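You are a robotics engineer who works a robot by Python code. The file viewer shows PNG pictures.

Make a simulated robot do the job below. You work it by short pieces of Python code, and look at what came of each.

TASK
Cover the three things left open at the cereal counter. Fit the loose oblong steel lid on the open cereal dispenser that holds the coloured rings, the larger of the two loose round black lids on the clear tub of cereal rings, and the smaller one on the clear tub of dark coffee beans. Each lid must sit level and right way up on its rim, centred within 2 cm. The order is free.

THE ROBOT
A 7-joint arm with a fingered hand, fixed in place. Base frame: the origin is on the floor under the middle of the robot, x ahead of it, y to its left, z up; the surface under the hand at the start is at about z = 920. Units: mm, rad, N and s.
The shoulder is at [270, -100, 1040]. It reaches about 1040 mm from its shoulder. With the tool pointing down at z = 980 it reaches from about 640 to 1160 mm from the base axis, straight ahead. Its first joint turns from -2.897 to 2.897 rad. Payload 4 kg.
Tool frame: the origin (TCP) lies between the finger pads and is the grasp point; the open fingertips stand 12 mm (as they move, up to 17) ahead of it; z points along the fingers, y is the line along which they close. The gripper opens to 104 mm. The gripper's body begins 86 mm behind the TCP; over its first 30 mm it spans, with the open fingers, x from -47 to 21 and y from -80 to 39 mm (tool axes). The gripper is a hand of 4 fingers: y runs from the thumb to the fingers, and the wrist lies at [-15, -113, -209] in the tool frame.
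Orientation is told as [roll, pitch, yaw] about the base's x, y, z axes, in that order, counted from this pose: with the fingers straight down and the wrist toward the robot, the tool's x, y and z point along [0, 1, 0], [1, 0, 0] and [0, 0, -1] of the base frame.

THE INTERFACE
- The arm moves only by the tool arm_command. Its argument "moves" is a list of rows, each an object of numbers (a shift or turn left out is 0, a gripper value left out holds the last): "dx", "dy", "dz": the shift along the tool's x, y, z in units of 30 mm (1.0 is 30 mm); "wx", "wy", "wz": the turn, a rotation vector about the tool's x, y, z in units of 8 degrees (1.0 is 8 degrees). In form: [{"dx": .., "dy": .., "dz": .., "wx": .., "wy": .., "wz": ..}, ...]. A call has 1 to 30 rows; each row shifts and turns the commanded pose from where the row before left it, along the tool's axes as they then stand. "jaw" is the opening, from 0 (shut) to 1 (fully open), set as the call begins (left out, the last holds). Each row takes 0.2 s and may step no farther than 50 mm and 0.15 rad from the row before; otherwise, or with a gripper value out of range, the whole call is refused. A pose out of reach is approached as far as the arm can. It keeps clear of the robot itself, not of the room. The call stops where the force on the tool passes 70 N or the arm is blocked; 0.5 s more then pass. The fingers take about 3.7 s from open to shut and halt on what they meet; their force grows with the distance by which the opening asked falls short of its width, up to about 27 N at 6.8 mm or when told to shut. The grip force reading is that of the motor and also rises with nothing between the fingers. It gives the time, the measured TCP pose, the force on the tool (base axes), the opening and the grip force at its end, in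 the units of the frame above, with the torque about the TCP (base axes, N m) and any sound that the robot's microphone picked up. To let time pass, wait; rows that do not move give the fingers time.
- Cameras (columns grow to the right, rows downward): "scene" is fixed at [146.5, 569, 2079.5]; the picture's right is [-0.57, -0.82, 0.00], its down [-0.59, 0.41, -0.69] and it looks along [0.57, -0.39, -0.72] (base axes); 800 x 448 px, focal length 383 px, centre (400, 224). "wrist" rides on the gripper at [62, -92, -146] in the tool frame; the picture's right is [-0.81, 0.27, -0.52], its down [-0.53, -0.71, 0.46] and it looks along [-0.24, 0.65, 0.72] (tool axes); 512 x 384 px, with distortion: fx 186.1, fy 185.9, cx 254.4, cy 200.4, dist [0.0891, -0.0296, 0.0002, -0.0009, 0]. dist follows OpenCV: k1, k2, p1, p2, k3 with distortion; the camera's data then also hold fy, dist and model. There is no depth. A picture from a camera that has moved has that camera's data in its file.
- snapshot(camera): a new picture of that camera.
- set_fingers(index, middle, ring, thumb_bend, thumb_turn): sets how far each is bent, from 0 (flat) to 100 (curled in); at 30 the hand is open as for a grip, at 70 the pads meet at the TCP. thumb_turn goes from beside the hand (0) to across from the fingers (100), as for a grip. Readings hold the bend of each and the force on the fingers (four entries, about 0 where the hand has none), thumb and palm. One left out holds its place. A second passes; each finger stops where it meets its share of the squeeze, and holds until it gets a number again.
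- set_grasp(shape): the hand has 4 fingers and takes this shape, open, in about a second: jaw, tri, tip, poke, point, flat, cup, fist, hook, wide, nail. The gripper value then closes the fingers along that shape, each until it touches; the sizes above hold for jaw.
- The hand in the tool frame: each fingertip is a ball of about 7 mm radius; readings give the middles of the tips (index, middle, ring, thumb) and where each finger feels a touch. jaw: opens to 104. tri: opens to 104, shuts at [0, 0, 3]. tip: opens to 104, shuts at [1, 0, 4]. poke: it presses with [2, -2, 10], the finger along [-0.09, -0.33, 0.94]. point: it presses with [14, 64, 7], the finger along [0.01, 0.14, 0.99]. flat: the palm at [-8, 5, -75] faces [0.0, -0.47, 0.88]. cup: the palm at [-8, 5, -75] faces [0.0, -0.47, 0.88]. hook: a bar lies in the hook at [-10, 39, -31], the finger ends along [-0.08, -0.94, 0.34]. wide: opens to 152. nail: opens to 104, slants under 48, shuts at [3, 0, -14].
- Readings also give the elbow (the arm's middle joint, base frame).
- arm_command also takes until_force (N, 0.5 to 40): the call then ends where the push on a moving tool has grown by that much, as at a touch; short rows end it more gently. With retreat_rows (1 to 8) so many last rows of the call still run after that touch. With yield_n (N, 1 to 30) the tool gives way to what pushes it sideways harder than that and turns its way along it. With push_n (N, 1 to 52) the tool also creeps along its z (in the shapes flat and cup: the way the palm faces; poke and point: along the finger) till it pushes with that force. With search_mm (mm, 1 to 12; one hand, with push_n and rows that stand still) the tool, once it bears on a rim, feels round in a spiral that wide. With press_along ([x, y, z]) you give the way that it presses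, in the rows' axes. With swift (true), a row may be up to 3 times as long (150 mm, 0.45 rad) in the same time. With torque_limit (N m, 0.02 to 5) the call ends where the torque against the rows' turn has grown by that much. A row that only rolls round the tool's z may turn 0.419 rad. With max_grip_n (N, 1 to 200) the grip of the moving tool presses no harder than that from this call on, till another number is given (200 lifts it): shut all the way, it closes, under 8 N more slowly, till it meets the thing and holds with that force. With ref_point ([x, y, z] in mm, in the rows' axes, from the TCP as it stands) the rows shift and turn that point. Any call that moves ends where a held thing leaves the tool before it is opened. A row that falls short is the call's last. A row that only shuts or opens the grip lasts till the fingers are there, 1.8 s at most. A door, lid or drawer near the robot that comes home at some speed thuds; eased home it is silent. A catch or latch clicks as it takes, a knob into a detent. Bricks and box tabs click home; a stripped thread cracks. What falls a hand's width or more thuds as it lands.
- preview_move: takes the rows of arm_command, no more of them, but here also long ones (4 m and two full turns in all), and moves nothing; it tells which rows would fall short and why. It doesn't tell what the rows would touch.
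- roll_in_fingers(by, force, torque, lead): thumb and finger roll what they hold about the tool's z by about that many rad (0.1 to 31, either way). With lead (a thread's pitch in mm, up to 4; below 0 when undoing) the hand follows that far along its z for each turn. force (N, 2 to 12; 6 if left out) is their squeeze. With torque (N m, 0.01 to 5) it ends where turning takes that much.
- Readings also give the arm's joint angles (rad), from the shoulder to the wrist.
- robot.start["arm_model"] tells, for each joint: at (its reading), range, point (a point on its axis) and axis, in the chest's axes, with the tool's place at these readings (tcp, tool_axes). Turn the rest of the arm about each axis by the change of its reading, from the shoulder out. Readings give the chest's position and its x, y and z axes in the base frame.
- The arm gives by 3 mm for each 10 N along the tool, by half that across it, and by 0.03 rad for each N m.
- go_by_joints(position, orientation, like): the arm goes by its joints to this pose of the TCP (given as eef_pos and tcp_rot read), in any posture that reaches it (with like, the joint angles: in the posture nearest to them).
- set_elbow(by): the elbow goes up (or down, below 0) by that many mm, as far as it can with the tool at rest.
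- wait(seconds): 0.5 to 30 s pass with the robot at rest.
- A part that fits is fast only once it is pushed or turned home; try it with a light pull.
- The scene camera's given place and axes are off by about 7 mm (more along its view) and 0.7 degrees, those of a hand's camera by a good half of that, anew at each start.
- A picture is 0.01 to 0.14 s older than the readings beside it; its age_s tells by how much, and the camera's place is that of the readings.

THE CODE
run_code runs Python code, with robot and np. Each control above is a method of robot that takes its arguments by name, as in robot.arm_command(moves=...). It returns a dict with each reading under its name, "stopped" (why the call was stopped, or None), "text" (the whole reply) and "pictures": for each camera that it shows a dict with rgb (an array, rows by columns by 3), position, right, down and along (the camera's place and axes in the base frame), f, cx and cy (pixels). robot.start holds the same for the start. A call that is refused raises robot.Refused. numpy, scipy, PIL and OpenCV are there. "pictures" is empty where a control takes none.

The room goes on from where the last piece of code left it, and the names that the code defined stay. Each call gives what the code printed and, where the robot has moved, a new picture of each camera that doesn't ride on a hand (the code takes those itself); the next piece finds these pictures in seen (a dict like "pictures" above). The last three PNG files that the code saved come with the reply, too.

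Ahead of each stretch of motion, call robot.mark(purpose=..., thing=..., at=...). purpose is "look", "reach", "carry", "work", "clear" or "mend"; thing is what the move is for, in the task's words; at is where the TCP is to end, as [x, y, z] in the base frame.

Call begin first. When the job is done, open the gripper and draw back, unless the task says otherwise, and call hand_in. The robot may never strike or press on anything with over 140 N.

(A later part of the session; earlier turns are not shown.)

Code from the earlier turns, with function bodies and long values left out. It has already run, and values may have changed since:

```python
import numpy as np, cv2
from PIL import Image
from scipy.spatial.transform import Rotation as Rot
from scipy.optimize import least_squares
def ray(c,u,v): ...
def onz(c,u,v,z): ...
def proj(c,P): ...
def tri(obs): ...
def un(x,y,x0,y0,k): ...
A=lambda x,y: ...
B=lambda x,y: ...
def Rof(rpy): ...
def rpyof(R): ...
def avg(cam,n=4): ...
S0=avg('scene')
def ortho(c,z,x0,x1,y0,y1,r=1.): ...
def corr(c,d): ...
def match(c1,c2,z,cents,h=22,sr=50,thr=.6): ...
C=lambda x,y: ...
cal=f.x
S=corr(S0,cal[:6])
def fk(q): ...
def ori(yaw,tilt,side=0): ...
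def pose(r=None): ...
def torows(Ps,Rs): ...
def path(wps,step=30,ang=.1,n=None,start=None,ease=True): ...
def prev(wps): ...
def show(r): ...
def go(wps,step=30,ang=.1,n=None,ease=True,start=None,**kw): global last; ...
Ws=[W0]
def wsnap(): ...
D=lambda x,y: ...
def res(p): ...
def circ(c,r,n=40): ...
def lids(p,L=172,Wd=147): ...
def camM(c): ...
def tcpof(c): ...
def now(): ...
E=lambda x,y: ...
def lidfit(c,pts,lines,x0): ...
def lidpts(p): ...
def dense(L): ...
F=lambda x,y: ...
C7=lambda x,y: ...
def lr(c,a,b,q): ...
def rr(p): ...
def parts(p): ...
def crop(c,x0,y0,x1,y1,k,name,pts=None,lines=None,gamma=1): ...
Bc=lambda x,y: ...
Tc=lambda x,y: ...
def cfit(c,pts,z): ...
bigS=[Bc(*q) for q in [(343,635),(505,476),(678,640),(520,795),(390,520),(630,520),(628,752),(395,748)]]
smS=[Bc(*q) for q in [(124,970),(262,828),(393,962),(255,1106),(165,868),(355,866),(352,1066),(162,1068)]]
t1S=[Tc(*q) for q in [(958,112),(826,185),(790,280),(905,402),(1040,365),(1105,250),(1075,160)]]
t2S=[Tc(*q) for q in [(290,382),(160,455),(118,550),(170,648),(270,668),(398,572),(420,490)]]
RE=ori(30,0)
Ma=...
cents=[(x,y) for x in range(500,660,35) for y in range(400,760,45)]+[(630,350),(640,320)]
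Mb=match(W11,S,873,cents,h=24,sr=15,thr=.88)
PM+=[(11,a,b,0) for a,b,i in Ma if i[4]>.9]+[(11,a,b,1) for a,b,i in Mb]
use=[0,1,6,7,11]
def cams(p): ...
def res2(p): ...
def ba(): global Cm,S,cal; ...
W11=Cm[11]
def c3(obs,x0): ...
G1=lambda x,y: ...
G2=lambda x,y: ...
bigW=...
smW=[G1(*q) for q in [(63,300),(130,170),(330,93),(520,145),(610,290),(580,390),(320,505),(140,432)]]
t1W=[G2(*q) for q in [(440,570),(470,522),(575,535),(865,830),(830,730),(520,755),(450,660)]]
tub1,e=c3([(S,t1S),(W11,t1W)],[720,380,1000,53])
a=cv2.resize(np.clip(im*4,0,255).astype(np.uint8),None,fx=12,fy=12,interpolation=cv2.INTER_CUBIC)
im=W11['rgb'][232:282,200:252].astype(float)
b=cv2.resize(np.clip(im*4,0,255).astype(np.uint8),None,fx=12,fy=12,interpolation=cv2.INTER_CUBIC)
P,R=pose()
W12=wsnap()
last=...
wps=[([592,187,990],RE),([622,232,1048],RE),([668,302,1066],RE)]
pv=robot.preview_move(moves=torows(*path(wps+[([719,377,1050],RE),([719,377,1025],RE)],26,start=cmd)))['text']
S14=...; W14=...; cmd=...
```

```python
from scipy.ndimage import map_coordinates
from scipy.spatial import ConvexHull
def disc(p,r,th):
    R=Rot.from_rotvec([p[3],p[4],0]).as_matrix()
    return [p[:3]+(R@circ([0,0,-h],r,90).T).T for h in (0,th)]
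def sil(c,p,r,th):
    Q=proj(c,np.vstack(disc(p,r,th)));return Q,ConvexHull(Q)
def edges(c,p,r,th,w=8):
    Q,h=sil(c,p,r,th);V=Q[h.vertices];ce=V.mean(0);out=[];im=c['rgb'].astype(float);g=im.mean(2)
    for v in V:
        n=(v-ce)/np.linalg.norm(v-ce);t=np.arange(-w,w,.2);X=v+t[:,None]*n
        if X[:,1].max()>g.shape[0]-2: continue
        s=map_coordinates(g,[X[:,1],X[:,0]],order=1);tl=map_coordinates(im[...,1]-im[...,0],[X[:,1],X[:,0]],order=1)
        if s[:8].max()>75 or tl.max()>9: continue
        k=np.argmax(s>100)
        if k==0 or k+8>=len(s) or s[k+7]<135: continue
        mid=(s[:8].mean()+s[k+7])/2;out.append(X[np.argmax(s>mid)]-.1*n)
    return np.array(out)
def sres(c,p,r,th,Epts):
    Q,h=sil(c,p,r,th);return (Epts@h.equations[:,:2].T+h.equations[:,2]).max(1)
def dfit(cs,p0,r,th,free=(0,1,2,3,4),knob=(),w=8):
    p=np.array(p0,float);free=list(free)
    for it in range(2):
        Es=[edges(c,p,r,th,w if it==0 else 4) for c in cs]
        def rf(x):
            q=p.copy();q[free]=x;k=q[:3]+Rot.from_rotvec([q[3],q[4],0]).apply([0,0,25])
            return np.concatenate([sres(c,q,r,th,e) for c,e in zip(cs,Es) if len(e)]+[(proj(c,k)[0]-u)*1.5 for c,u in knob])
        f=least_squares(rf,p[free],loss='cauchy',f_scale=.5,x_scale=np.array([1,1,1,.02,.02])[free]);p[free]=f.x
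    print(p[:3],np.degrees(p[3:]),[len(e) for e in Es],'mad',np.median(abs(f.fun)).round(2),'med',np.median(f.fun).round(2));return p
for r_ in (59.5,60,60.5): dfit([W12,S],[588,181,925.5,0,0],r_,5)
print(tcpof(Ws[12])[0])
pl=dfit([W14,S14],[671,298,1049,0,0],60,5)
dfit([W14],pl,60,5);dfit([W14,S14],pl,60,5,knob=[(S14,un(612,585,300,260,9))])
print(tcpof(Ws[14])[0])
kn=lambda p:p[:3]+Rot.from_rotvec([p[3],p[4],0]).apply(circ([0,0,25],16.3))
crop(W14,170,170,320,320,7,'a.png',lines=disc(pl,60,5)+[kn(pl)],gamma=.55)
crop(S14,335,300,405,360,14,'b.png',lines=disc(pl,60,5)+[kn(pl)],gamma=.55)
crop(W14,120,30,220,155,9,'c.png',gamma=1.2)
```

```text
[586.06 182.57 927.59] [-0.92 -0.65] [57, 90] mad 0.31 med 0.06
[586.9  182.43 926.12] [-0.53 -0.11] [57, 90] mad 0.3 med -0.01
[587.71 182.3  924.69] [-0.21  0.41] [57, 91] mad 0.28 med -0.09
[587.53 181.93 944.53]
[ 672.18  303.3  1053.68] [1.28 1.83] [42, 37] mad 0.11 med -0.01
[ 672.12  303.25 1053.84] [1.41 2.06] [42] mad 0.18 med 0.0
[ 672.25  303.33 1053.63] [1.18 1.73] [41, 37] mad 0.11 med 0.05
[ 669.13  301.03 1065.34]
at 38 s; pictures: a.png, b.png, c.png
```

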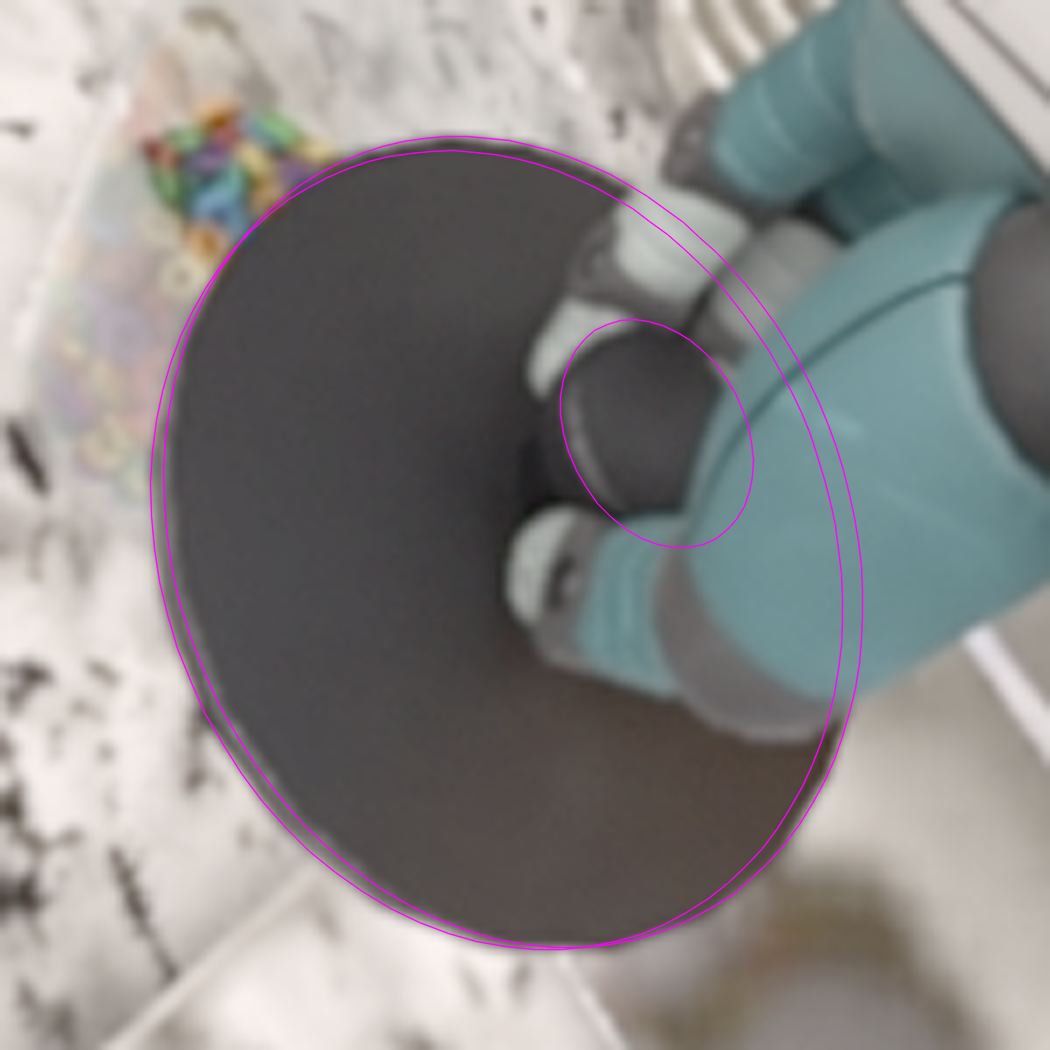

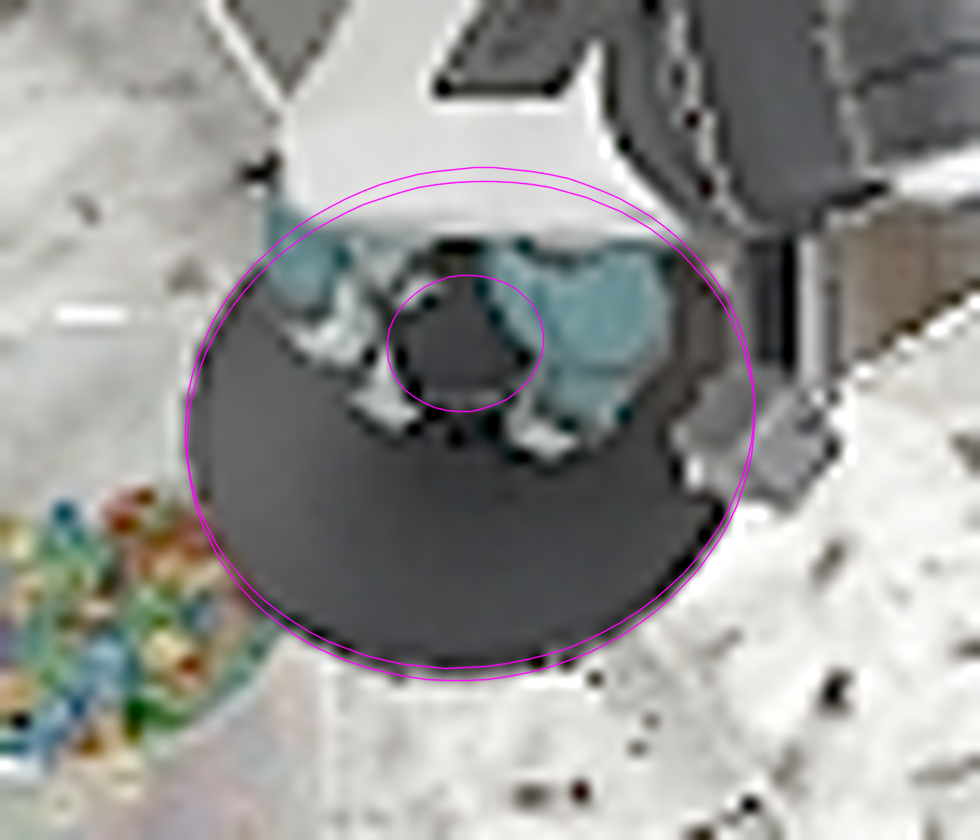

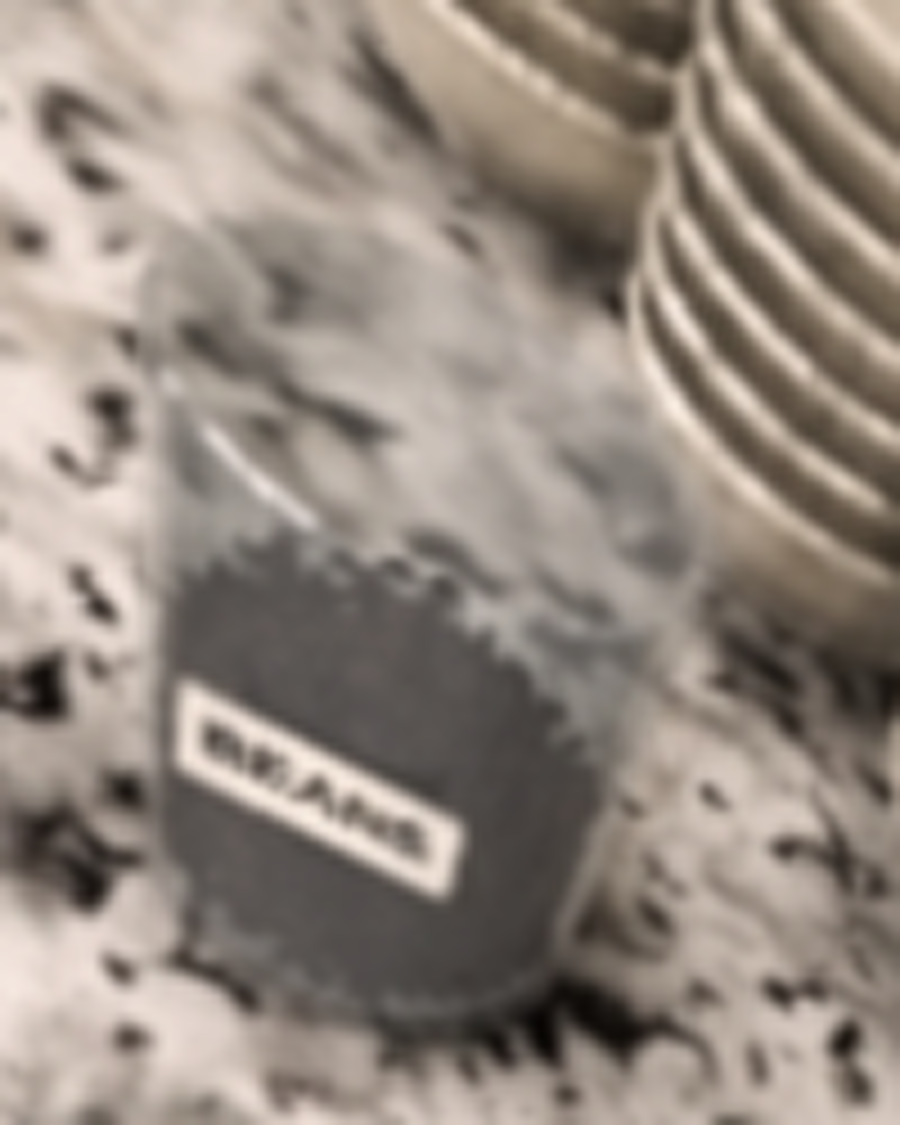

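```python
G3=lambda x,y:un(x,y,120,30,9)
t2W=[G3(*q) for q in [(148,300),(168,380),(210,435),(310,520),(430,585),(560,625),(690,560),(690,480),(400,235),(280,212),(180,230)]]
tub2,e=c3([(S,t2S),(W14,t2W)],[755,603,1015,47]);print('tub2',tub2,e)
crop(W14,120,30,220,155,8,'c.png',lines=[circ(tub2[:3],tub2[3]),circ([*tub2[:2],cal[13]],44)])
dR=Rot.from_rotvec(np.radians([-1.4,-1.7,0])).as_matrix();RF=dR@RE
Pn=np.array([669.5,301,1065.5]);off=dR@(pl[:3]-Pn)
Pt=np.r_[tub1[:2],tub1[2]+5.5]-off;print(Pt)
robot.mark(purpose='carry',thing='larger round black lid',at=[float(v) for v in Pt.round()])
r=go([(Pt+[-10,-15,34],RF),(Pt+[0,0,13],RF)],20,start=(Pn,RE));cmd=(Pt+[0,0,13],RF)
W15=wsnap();S15=corr(avg('scene'),cal[:6]);print(tcpof(Ws[-1])[0])
pl2=dfit([W15,S15],[*(cmd[0]+off),0,0],60,5)
crop(W15,150,160,330,340,6,'a.png',lines=[circ(tub1[:3],tub1[3]),circ([*tub1[:2],cal[13]],45)],gamma=.8);crop(S15,300,290,400,390,10,'b.png',lines=[circ(tub1[:3],tub1[3])],gamma=.7)
```

```text
tub2 [ 760.52  599.71 1000.1    47.33] 1.12
[ 716.16  375.03 1023.47]
stopped None; t 40.2; eef_pos [715.0, 376.2, 1036.5]; tcp_rot [-0.035, -0.009, 0.523]; contact_force [-0.5, -0.5, -0.5]; wrist_torque [-0.02, 0.0, -0.03]; finger_gap 18.6; finger_force 11.0; bend [64.0, 66.0, 100.0, 63.0, 100.0]; finger forces [5.5, 4.9, 0.1, 0.1, 9.8, 0.1]; fingertips [[8.6, 14.7, 2.5], [-8.4, 12.4, 2.5], [-24.8, -4.8, -65.4], [-0.9, -15.5, 1.2]]; touch [[6.6, 15.9, -3.7], [-6.3, 11.5, 1.1], None, [-0.9, -14.6, -2.4]]; joint angles [-0.586, 0.415, 0.37, 1.745, -0.855, 0.531, 0.997]; elbow [434.0, 25.5, 1413.4]; []
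[ 715.79  375.54 1036.05]
[ 718.6   376.73 1025.61] [0.32 0.83] [39, 35] mad 0.13 med -0.07
at 40 s; pictures: scene, c.png, a.png, b.png
```

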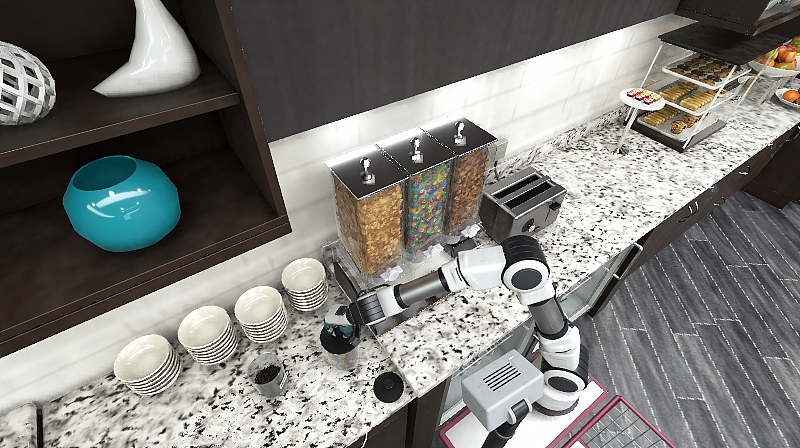

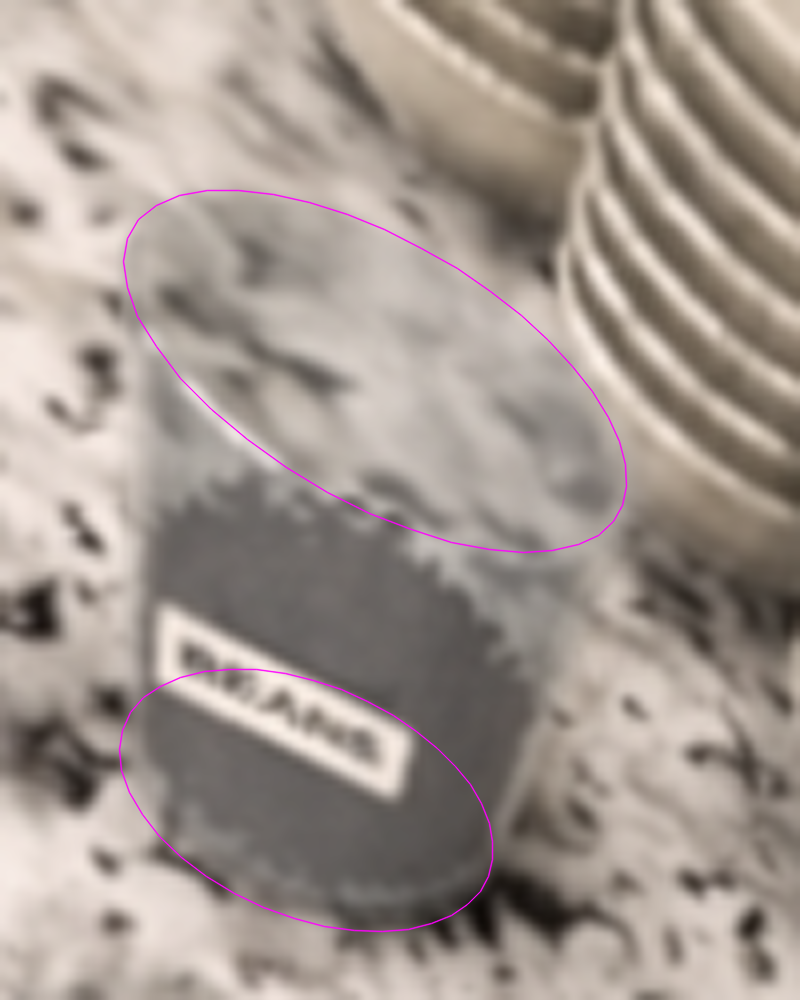

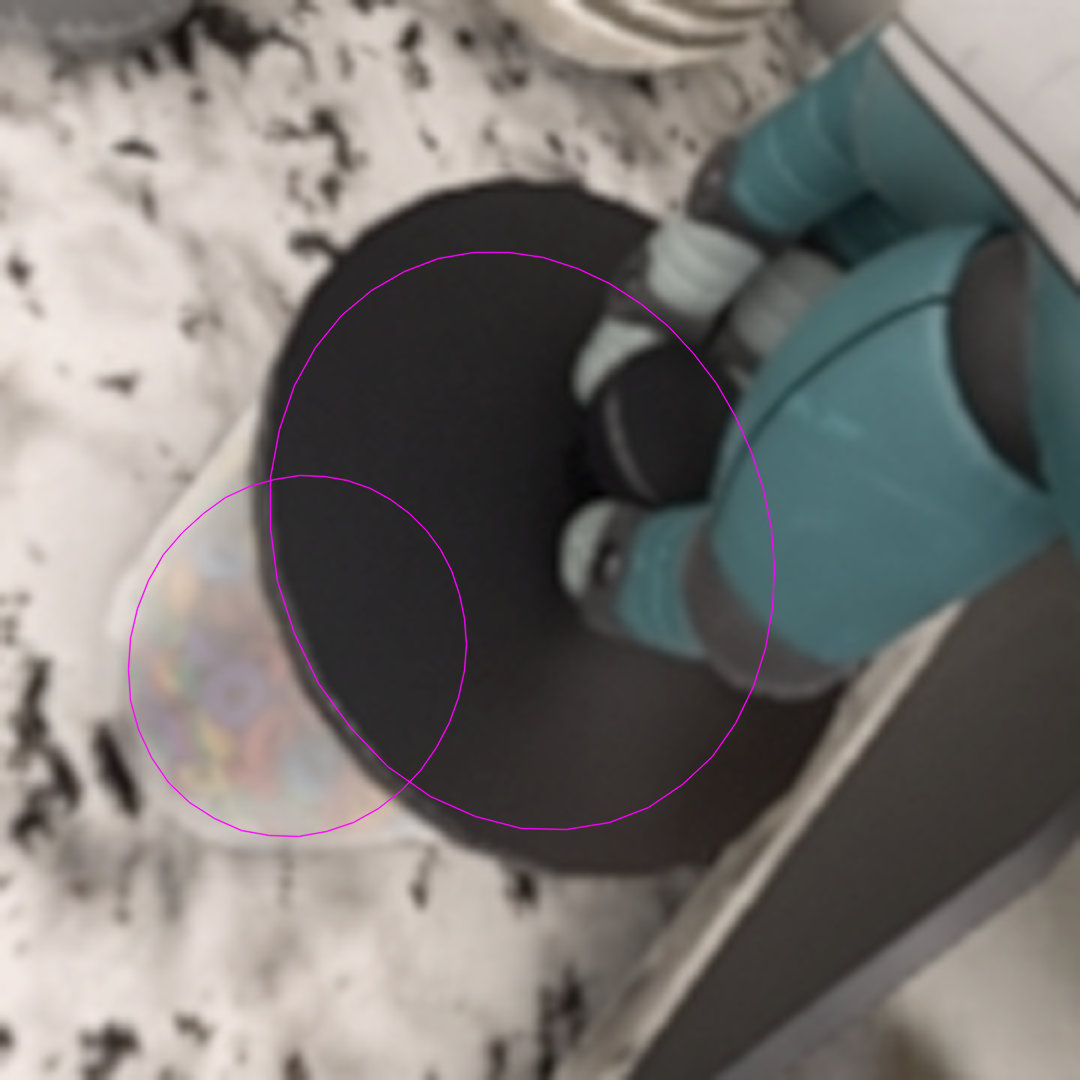

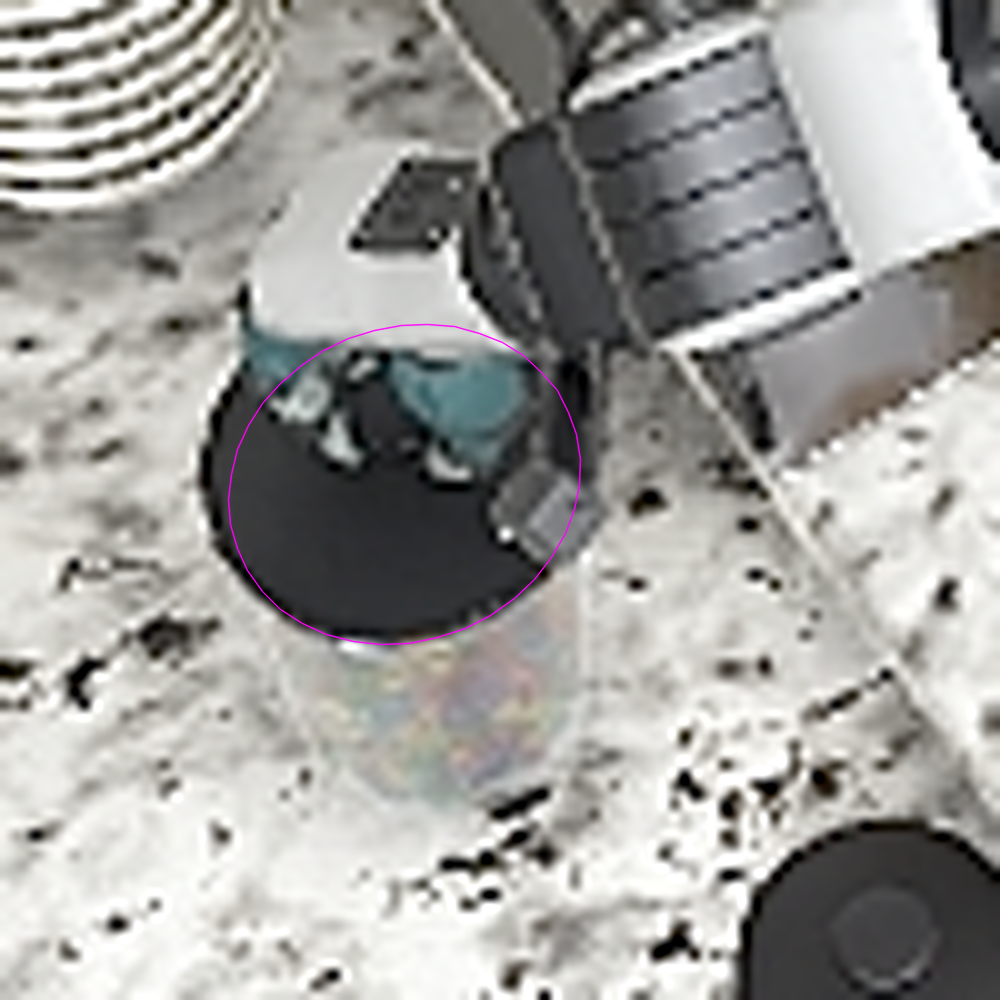

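```python
r=go([(cmd[0]+[.3,.5,-21],RF)],3,start=cmd,ease=False,until_force=3)
W16=wsnap();S16=corr(avg('scene'),cal[:6]);print(tcpof(Ws[-1])[0])
pl3=dfit([W16,S16],[*(pose()[0]+off),0,0],60,5)
crop(W16,150,160,330,340,6,'a.png',lines=[circ(tub1[:3],tub1[3]),circ([*tub1[:2],cal[13]],45)],gamma=.8);crop(S16,300,290,400,390,10,'b.png',lines=[circ(tub1[:3],tub1[3])],gamma=.7)
crop(W16,110,30,250,190,7,'c.png',lines=[circ(tub2[:3],tub2[3]),circ([*tub2[:2],cal[13]],41)])
```

```text
stopped stopped in row 7: the force on the tool changed by as much as was asked; the commanded pose now lies on the row's line, as far along as the tool got; t 42.2; eef_pos [715.5, 375.9, 1021.5]; tcp_rot [-0.035, -0.009, 0.523]; contact_force [-0.8, 0.6, -1.3]; wrist_torque [-0.02, 0.0, -0.03]; finger_gap 19.1; finger_force 10.7; bend [65.0, 67.0, 100.0, 62.0, 100.0]; finger forces [5.9, 4.4, 0.0, 0.0, 9.5, 0.1]; fingertips [[8.6, 14.7, 2.5], [-8.4, 12.4, 2.5], [-24.8, -4.8, -65.4], [0.0, -14.7, 2.6]]; touch [[6.8, 15.3, -2.4], [-7.0, 10.8, 0.1], None, [0.5, -14.1, -2.7]]; joint angles [-0.606, 0.429, 0.346, 1.763, -0.887, 0.504, 1.035]; elbow [436.6, 29.9, 1411.5]; []
[ 715.37  375.51 1022.03]
[ 717.21  376.64 1013.24] [-1.11  0.41] [39, 31] mad 0.18 med -0.04
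at 42 s; pictures: scene, a.png, b.png, c.png
```

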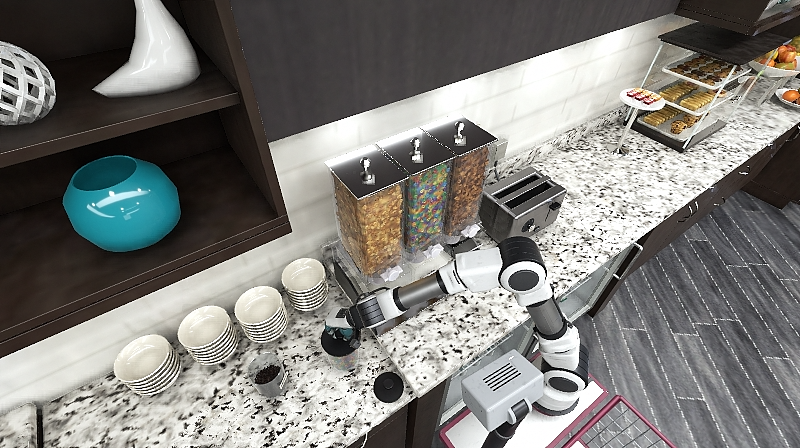

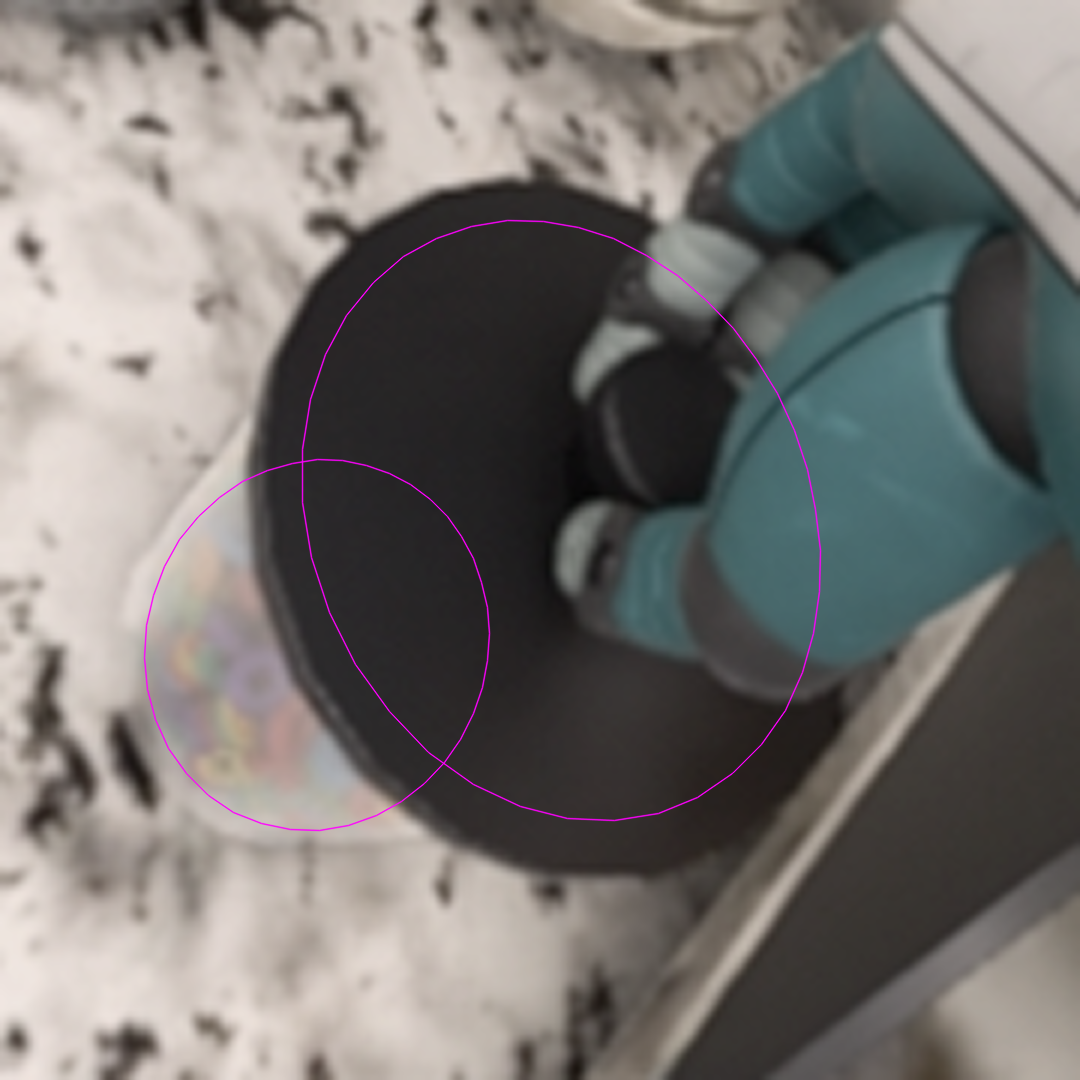

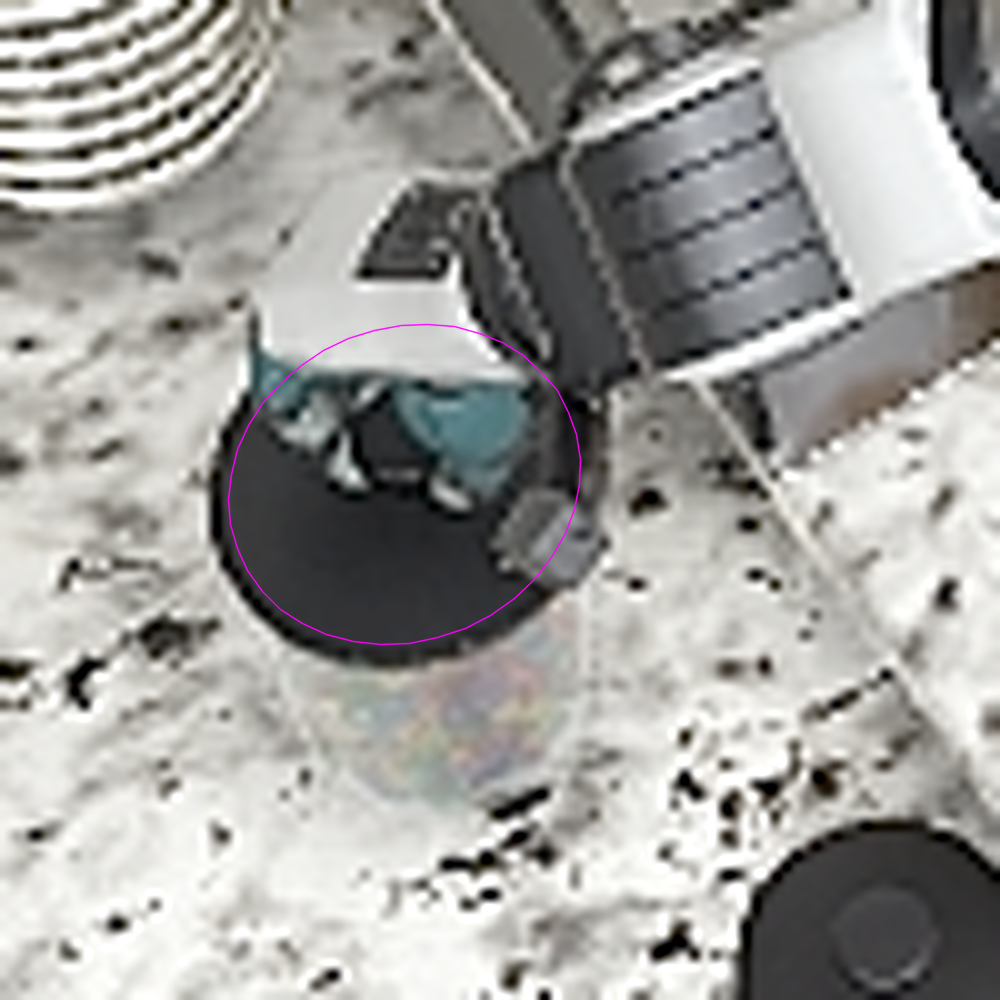

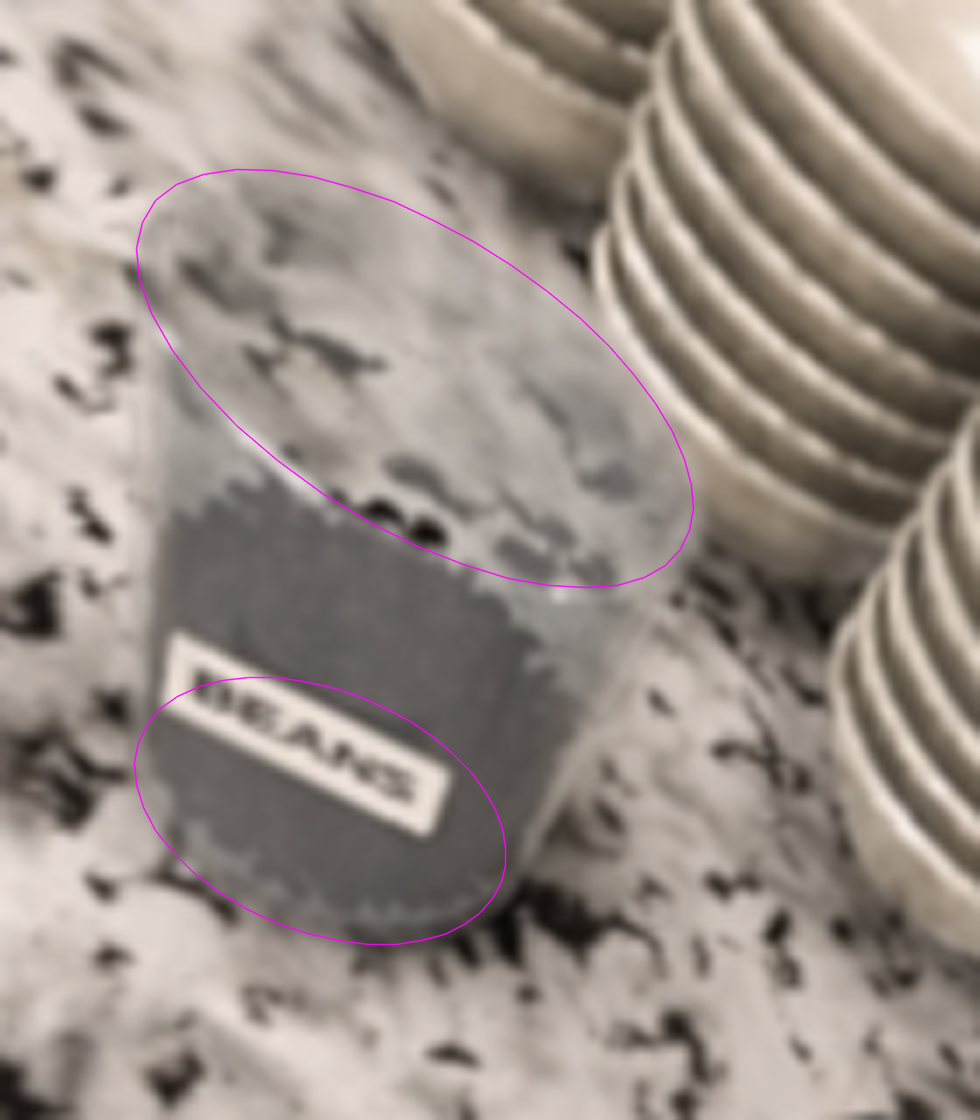

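```python
Pn=np.array([715.5,375.7,1022.])
robot.mark(purpose='clear',thing='larger round black lid',at=[714,375,1068])
rows=[{'dx':0}]*7+torows(*path([(Pn+[-1,0,46],RF)],n=4,start=(Pn,RF)))
last=robot.arm_command(moves=rows,jaw=.48);show(last);cmd=(Pn+[-1,0,46],RF)
W17=wsnap();S17=corr(avg('scene'),cal[:6]);pl4=dfit([W17,S17],pl3,60,5)
crop(W17,90,70,330,350,4,'a.png',lines=[circ(tub1[:3],tub1[3]),circ(tub2[:3],tub2[3])],gamma=.8)
RG=ori(25,0)
wps=[([655,352,1072],ori(28,0)),([580,320,1020],RG),([555.4,311,950],RG)]
pv=robot.preview_move(moves=torows(*path(wps+[([555.4,311,894],RG)],30,start=cmd)))['text'];print(pv)
if pv.startswith('every') and np.linalg.norm(pl4[:2]-tub1[:2])<7 and abs(pl4[2]-1012)<5:
    robot.mark(purpose='reach',thing='smaller round black lid',at=[555,311,898])
    r=go(wps,30,start=cmd);cmd=(np.array(wps[-1][0],float),RG)
    W18=wsnap();S18=corr(avg('scene'),cal[:6]);print(tcpof(Ws[-1])[0])
    ps=dfit([W18,S],[555.4,311,882,0,0],46.7,5)
    crop(W18,0,0,512,384,3,'b.png',lines=disc(ps,46.7,5)+[circ([555.4,311.3,906.7],16.3)],gamma=.7)
```

```text
stopped None; t 45.7; eef_pos [716.1, 375.5, 1067.9]; tcp_rot [-0.035, -0.009, 0.523]; contact_force [0.8, 0.8, 0.6]; wrist_torque [-0.02, -0.02, 0.03]; finger_gap 50.5; finger_force 0.1; bend [51.0, 51.0, 95.0, 50.0, 100.0]; finger forces [0.1, 0.0, 0.0, 0.1, 0.1, 0.1]; fingertips [[8.1, 31.8, 3.3], [-8.3, 31.4, 4.2], [-24.5, -6.9, -55.0], [0.2, -33.0, 2.8]]; touch None; joint angles [-0.559, 0.389, 0.408, 1.7, -0.78, 0.59, 0.911]; elbow [425.2, 16.1, 1417.8]; []
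[ 717.92  376.19 1011.2 ] [0.36 0.87] [49, 42] mad 0.1 med -0.07
every row is in reach
fingertips at the last pose, as now bent (base frame): [[581.0, 333.0, 890.0], [588.0, 318.0, 890.0], [560.0, 286.0, 949.0], [526.0, 298.0, 891.0]]
stopped None; t 48.2; eef_pos [555.8, 313.2, 950.1]; tcp_rot [-0.003, 0.005, 0.432]; contact_force [-0.2, -0.5, -0.1]; wrist_torque [0.01, -0.02, 0.01]; finger_gap 50.5; finger_force 0.0; bend [51.0, 51.0, 95.0, 50.0, 100.0]; finger forces [0.1, 0.0, 0.0, 0.0, 0.0, 0.0]; fingertips [[8.1, 31.8, 3.3], [-8.3, 31.4, 4.2], [-24.5, -6.9, -55.0], [0.2, -33.0, 2.8]]; touch None; joint angles [-0.845, 0.26, 0.264, 2.257, -1.388, 0.45, 1.892]; elbow [357.4, 16.1, 1441.5]; []
[556.82 311.56 949.2 ]
[554.93 311.57 882.96] [-0.63  0.11] [54, 76] mad 0.12 med 0.07
at 48 s; pictures: scene, a.png, b.png
```

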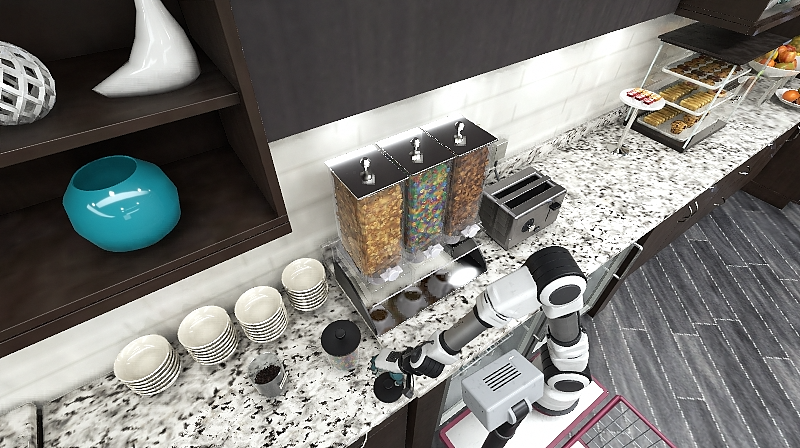

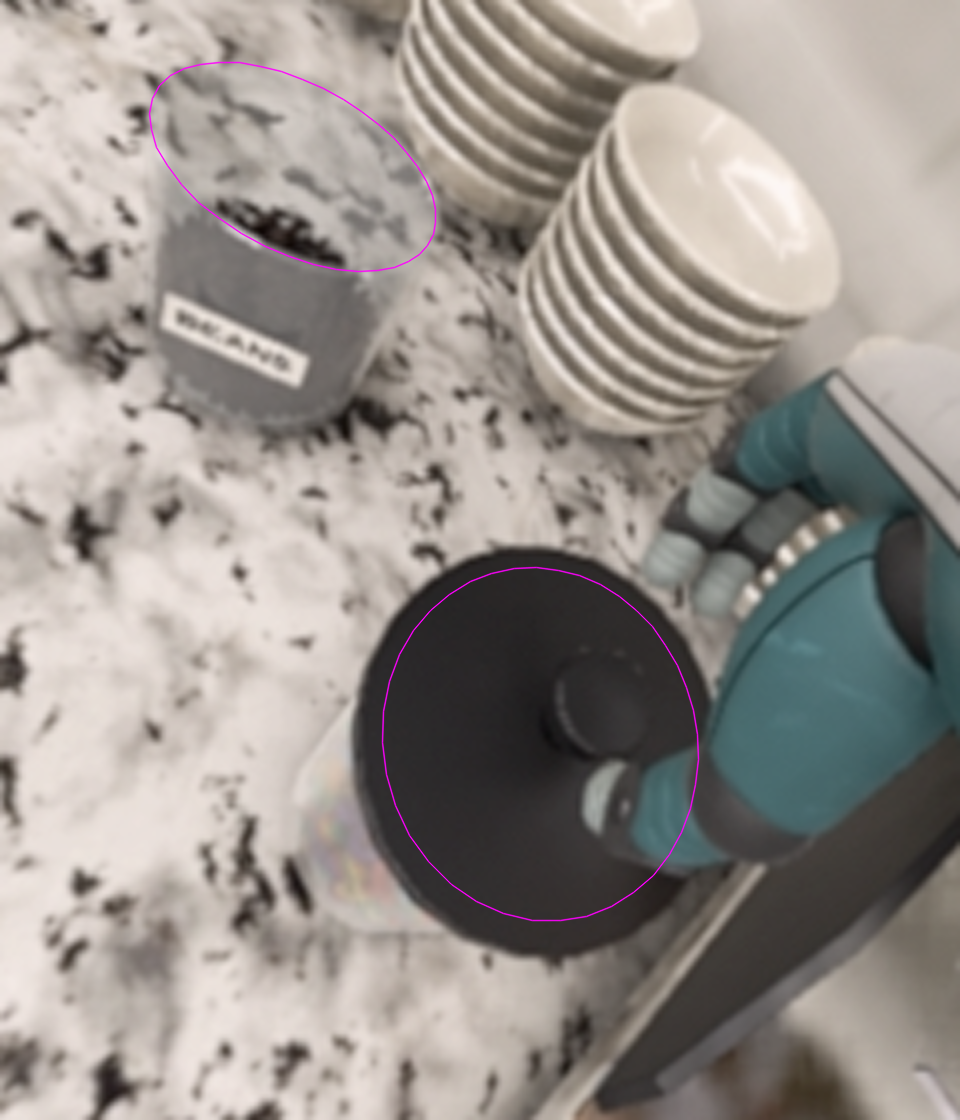

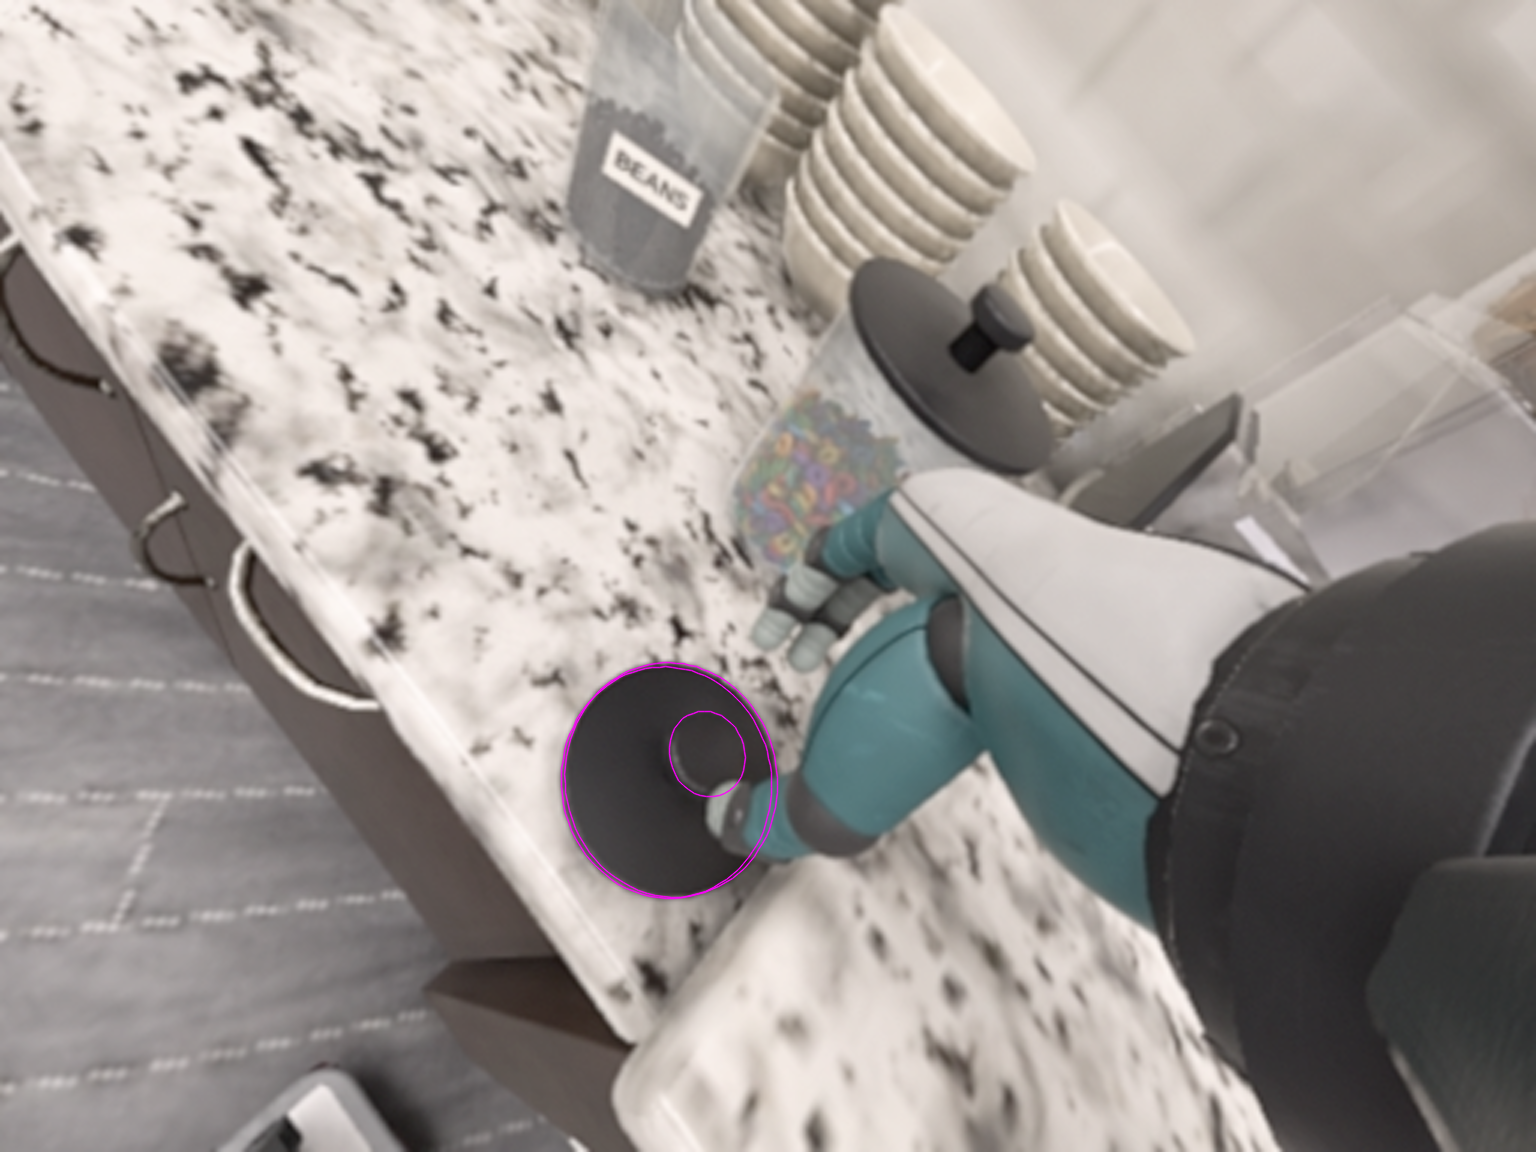

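```python
Pn=np.array([556.3,312.3,949.6]);Pk=np.array([555,311.3,899.5])
r=go([(Pk,RG)],n=5,start=(Pn,RG));cmd=(Pk,RG)
W19=wsnap();print(tcpof(Ws[-1])[0])
for r_ in (46.2,46.7,47.2): dfit([W19,S],ps,r_,5)
if max(last['finger forces'])<1 and np.linalg.norm(pose()[0]-cmd[0])<4:
    last=robot.arm_command(moves=[{'dx':0}]*4,jaw=0,max_grip_n=10);show(last)
    W20=wsnap();crop(W20,160,160,340,330,6,'b.png',gamma=.55)
    ph=dfit([W20],ps+[2,1,4,0,0],46.7,5);print(tcpof(Ws[-1])[0])
crop(W18,170,0,280,110,9,'a.png',lines=[circ(tub2[:3],tub2[3]),circ([*tub2[:2],cal[13]],41)])
```

```text
stopped None; t 49.4; eef_pos [554.3, 310.1, 898.8]; tcp_rot [-0.003, 0.006, 0.433]; contact_force [-0.1, -0.1, -1.2]; wrist_torque [0.0, 0.0, -0.01]; finger_gap 50.5; finger_force 0.0; bend [51.0, 51.0, 95.0, 50.0, 100.0]; finger forces [0.0, 0.0, 0.1, 0.0, 0.0, 0.0]; fingertips [[8.1, 31.8, 3.3], [-8.3, 31.4, 4.2], [-24.5, -6.9, -55.0], [0.2, -33.0, 2.8]]; touch None; joint angles [-0.873, 0.36, 0.237, 2.3, -1.695, 0.456, 2.22]; elbow [382.4, 46.7, 1423.3]; []
[555.13 308.58 900.36]
[554.55 312.07 885.93] [-3.3  -1.88] [34, 74] mad 0.13 med 0.11
[555.15 311.57 884.4 ] [-1.55 -0.57] [34, 75] mad 0.1 med 0.09
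[555.77 311.19 883.15] [-0.36  0.55] [33, 75] mad 0.11 med -0.03
stopped None; t 52.0; eef_pos [554.2, 310.0, 899.0]; tcp_rot [-0.005, 0.003, 0.432]; contact_force [-0.1, -0.8, -1.2]; wrist_torque [0.01, 0.01, 0.01]; finger_gap 22.4; finger_force 4.5; bend [63.0, 65.0, 100.0, 60.0, 100.0]; finger forces [2.5, 0.2, 0.1, 0.1, 2.5, 0.0]; fingertips [[9.2, 15.8, 3.4], [-9.1, 15.8, 3.7], [-24.8, -6.0, -63.3], [-0.1, -17.8, 2.0]]; touch [[7.7, 14.6, -1.1], None, None, [0.2, -13.7, -2.4]]; joint angles [-0.873, 0.36, 0.237, 2.3, -1.695, 0.456, 2.218]; elbow [382.4, 46.7, 1423.3]; []
[549.11 309.91 903.46] [2.87 2.1 ] [31] mad 0.12 med -0.03
[554.99 308.55 900.53]
at 52 s; pictures: scene, b.png, a.png
```

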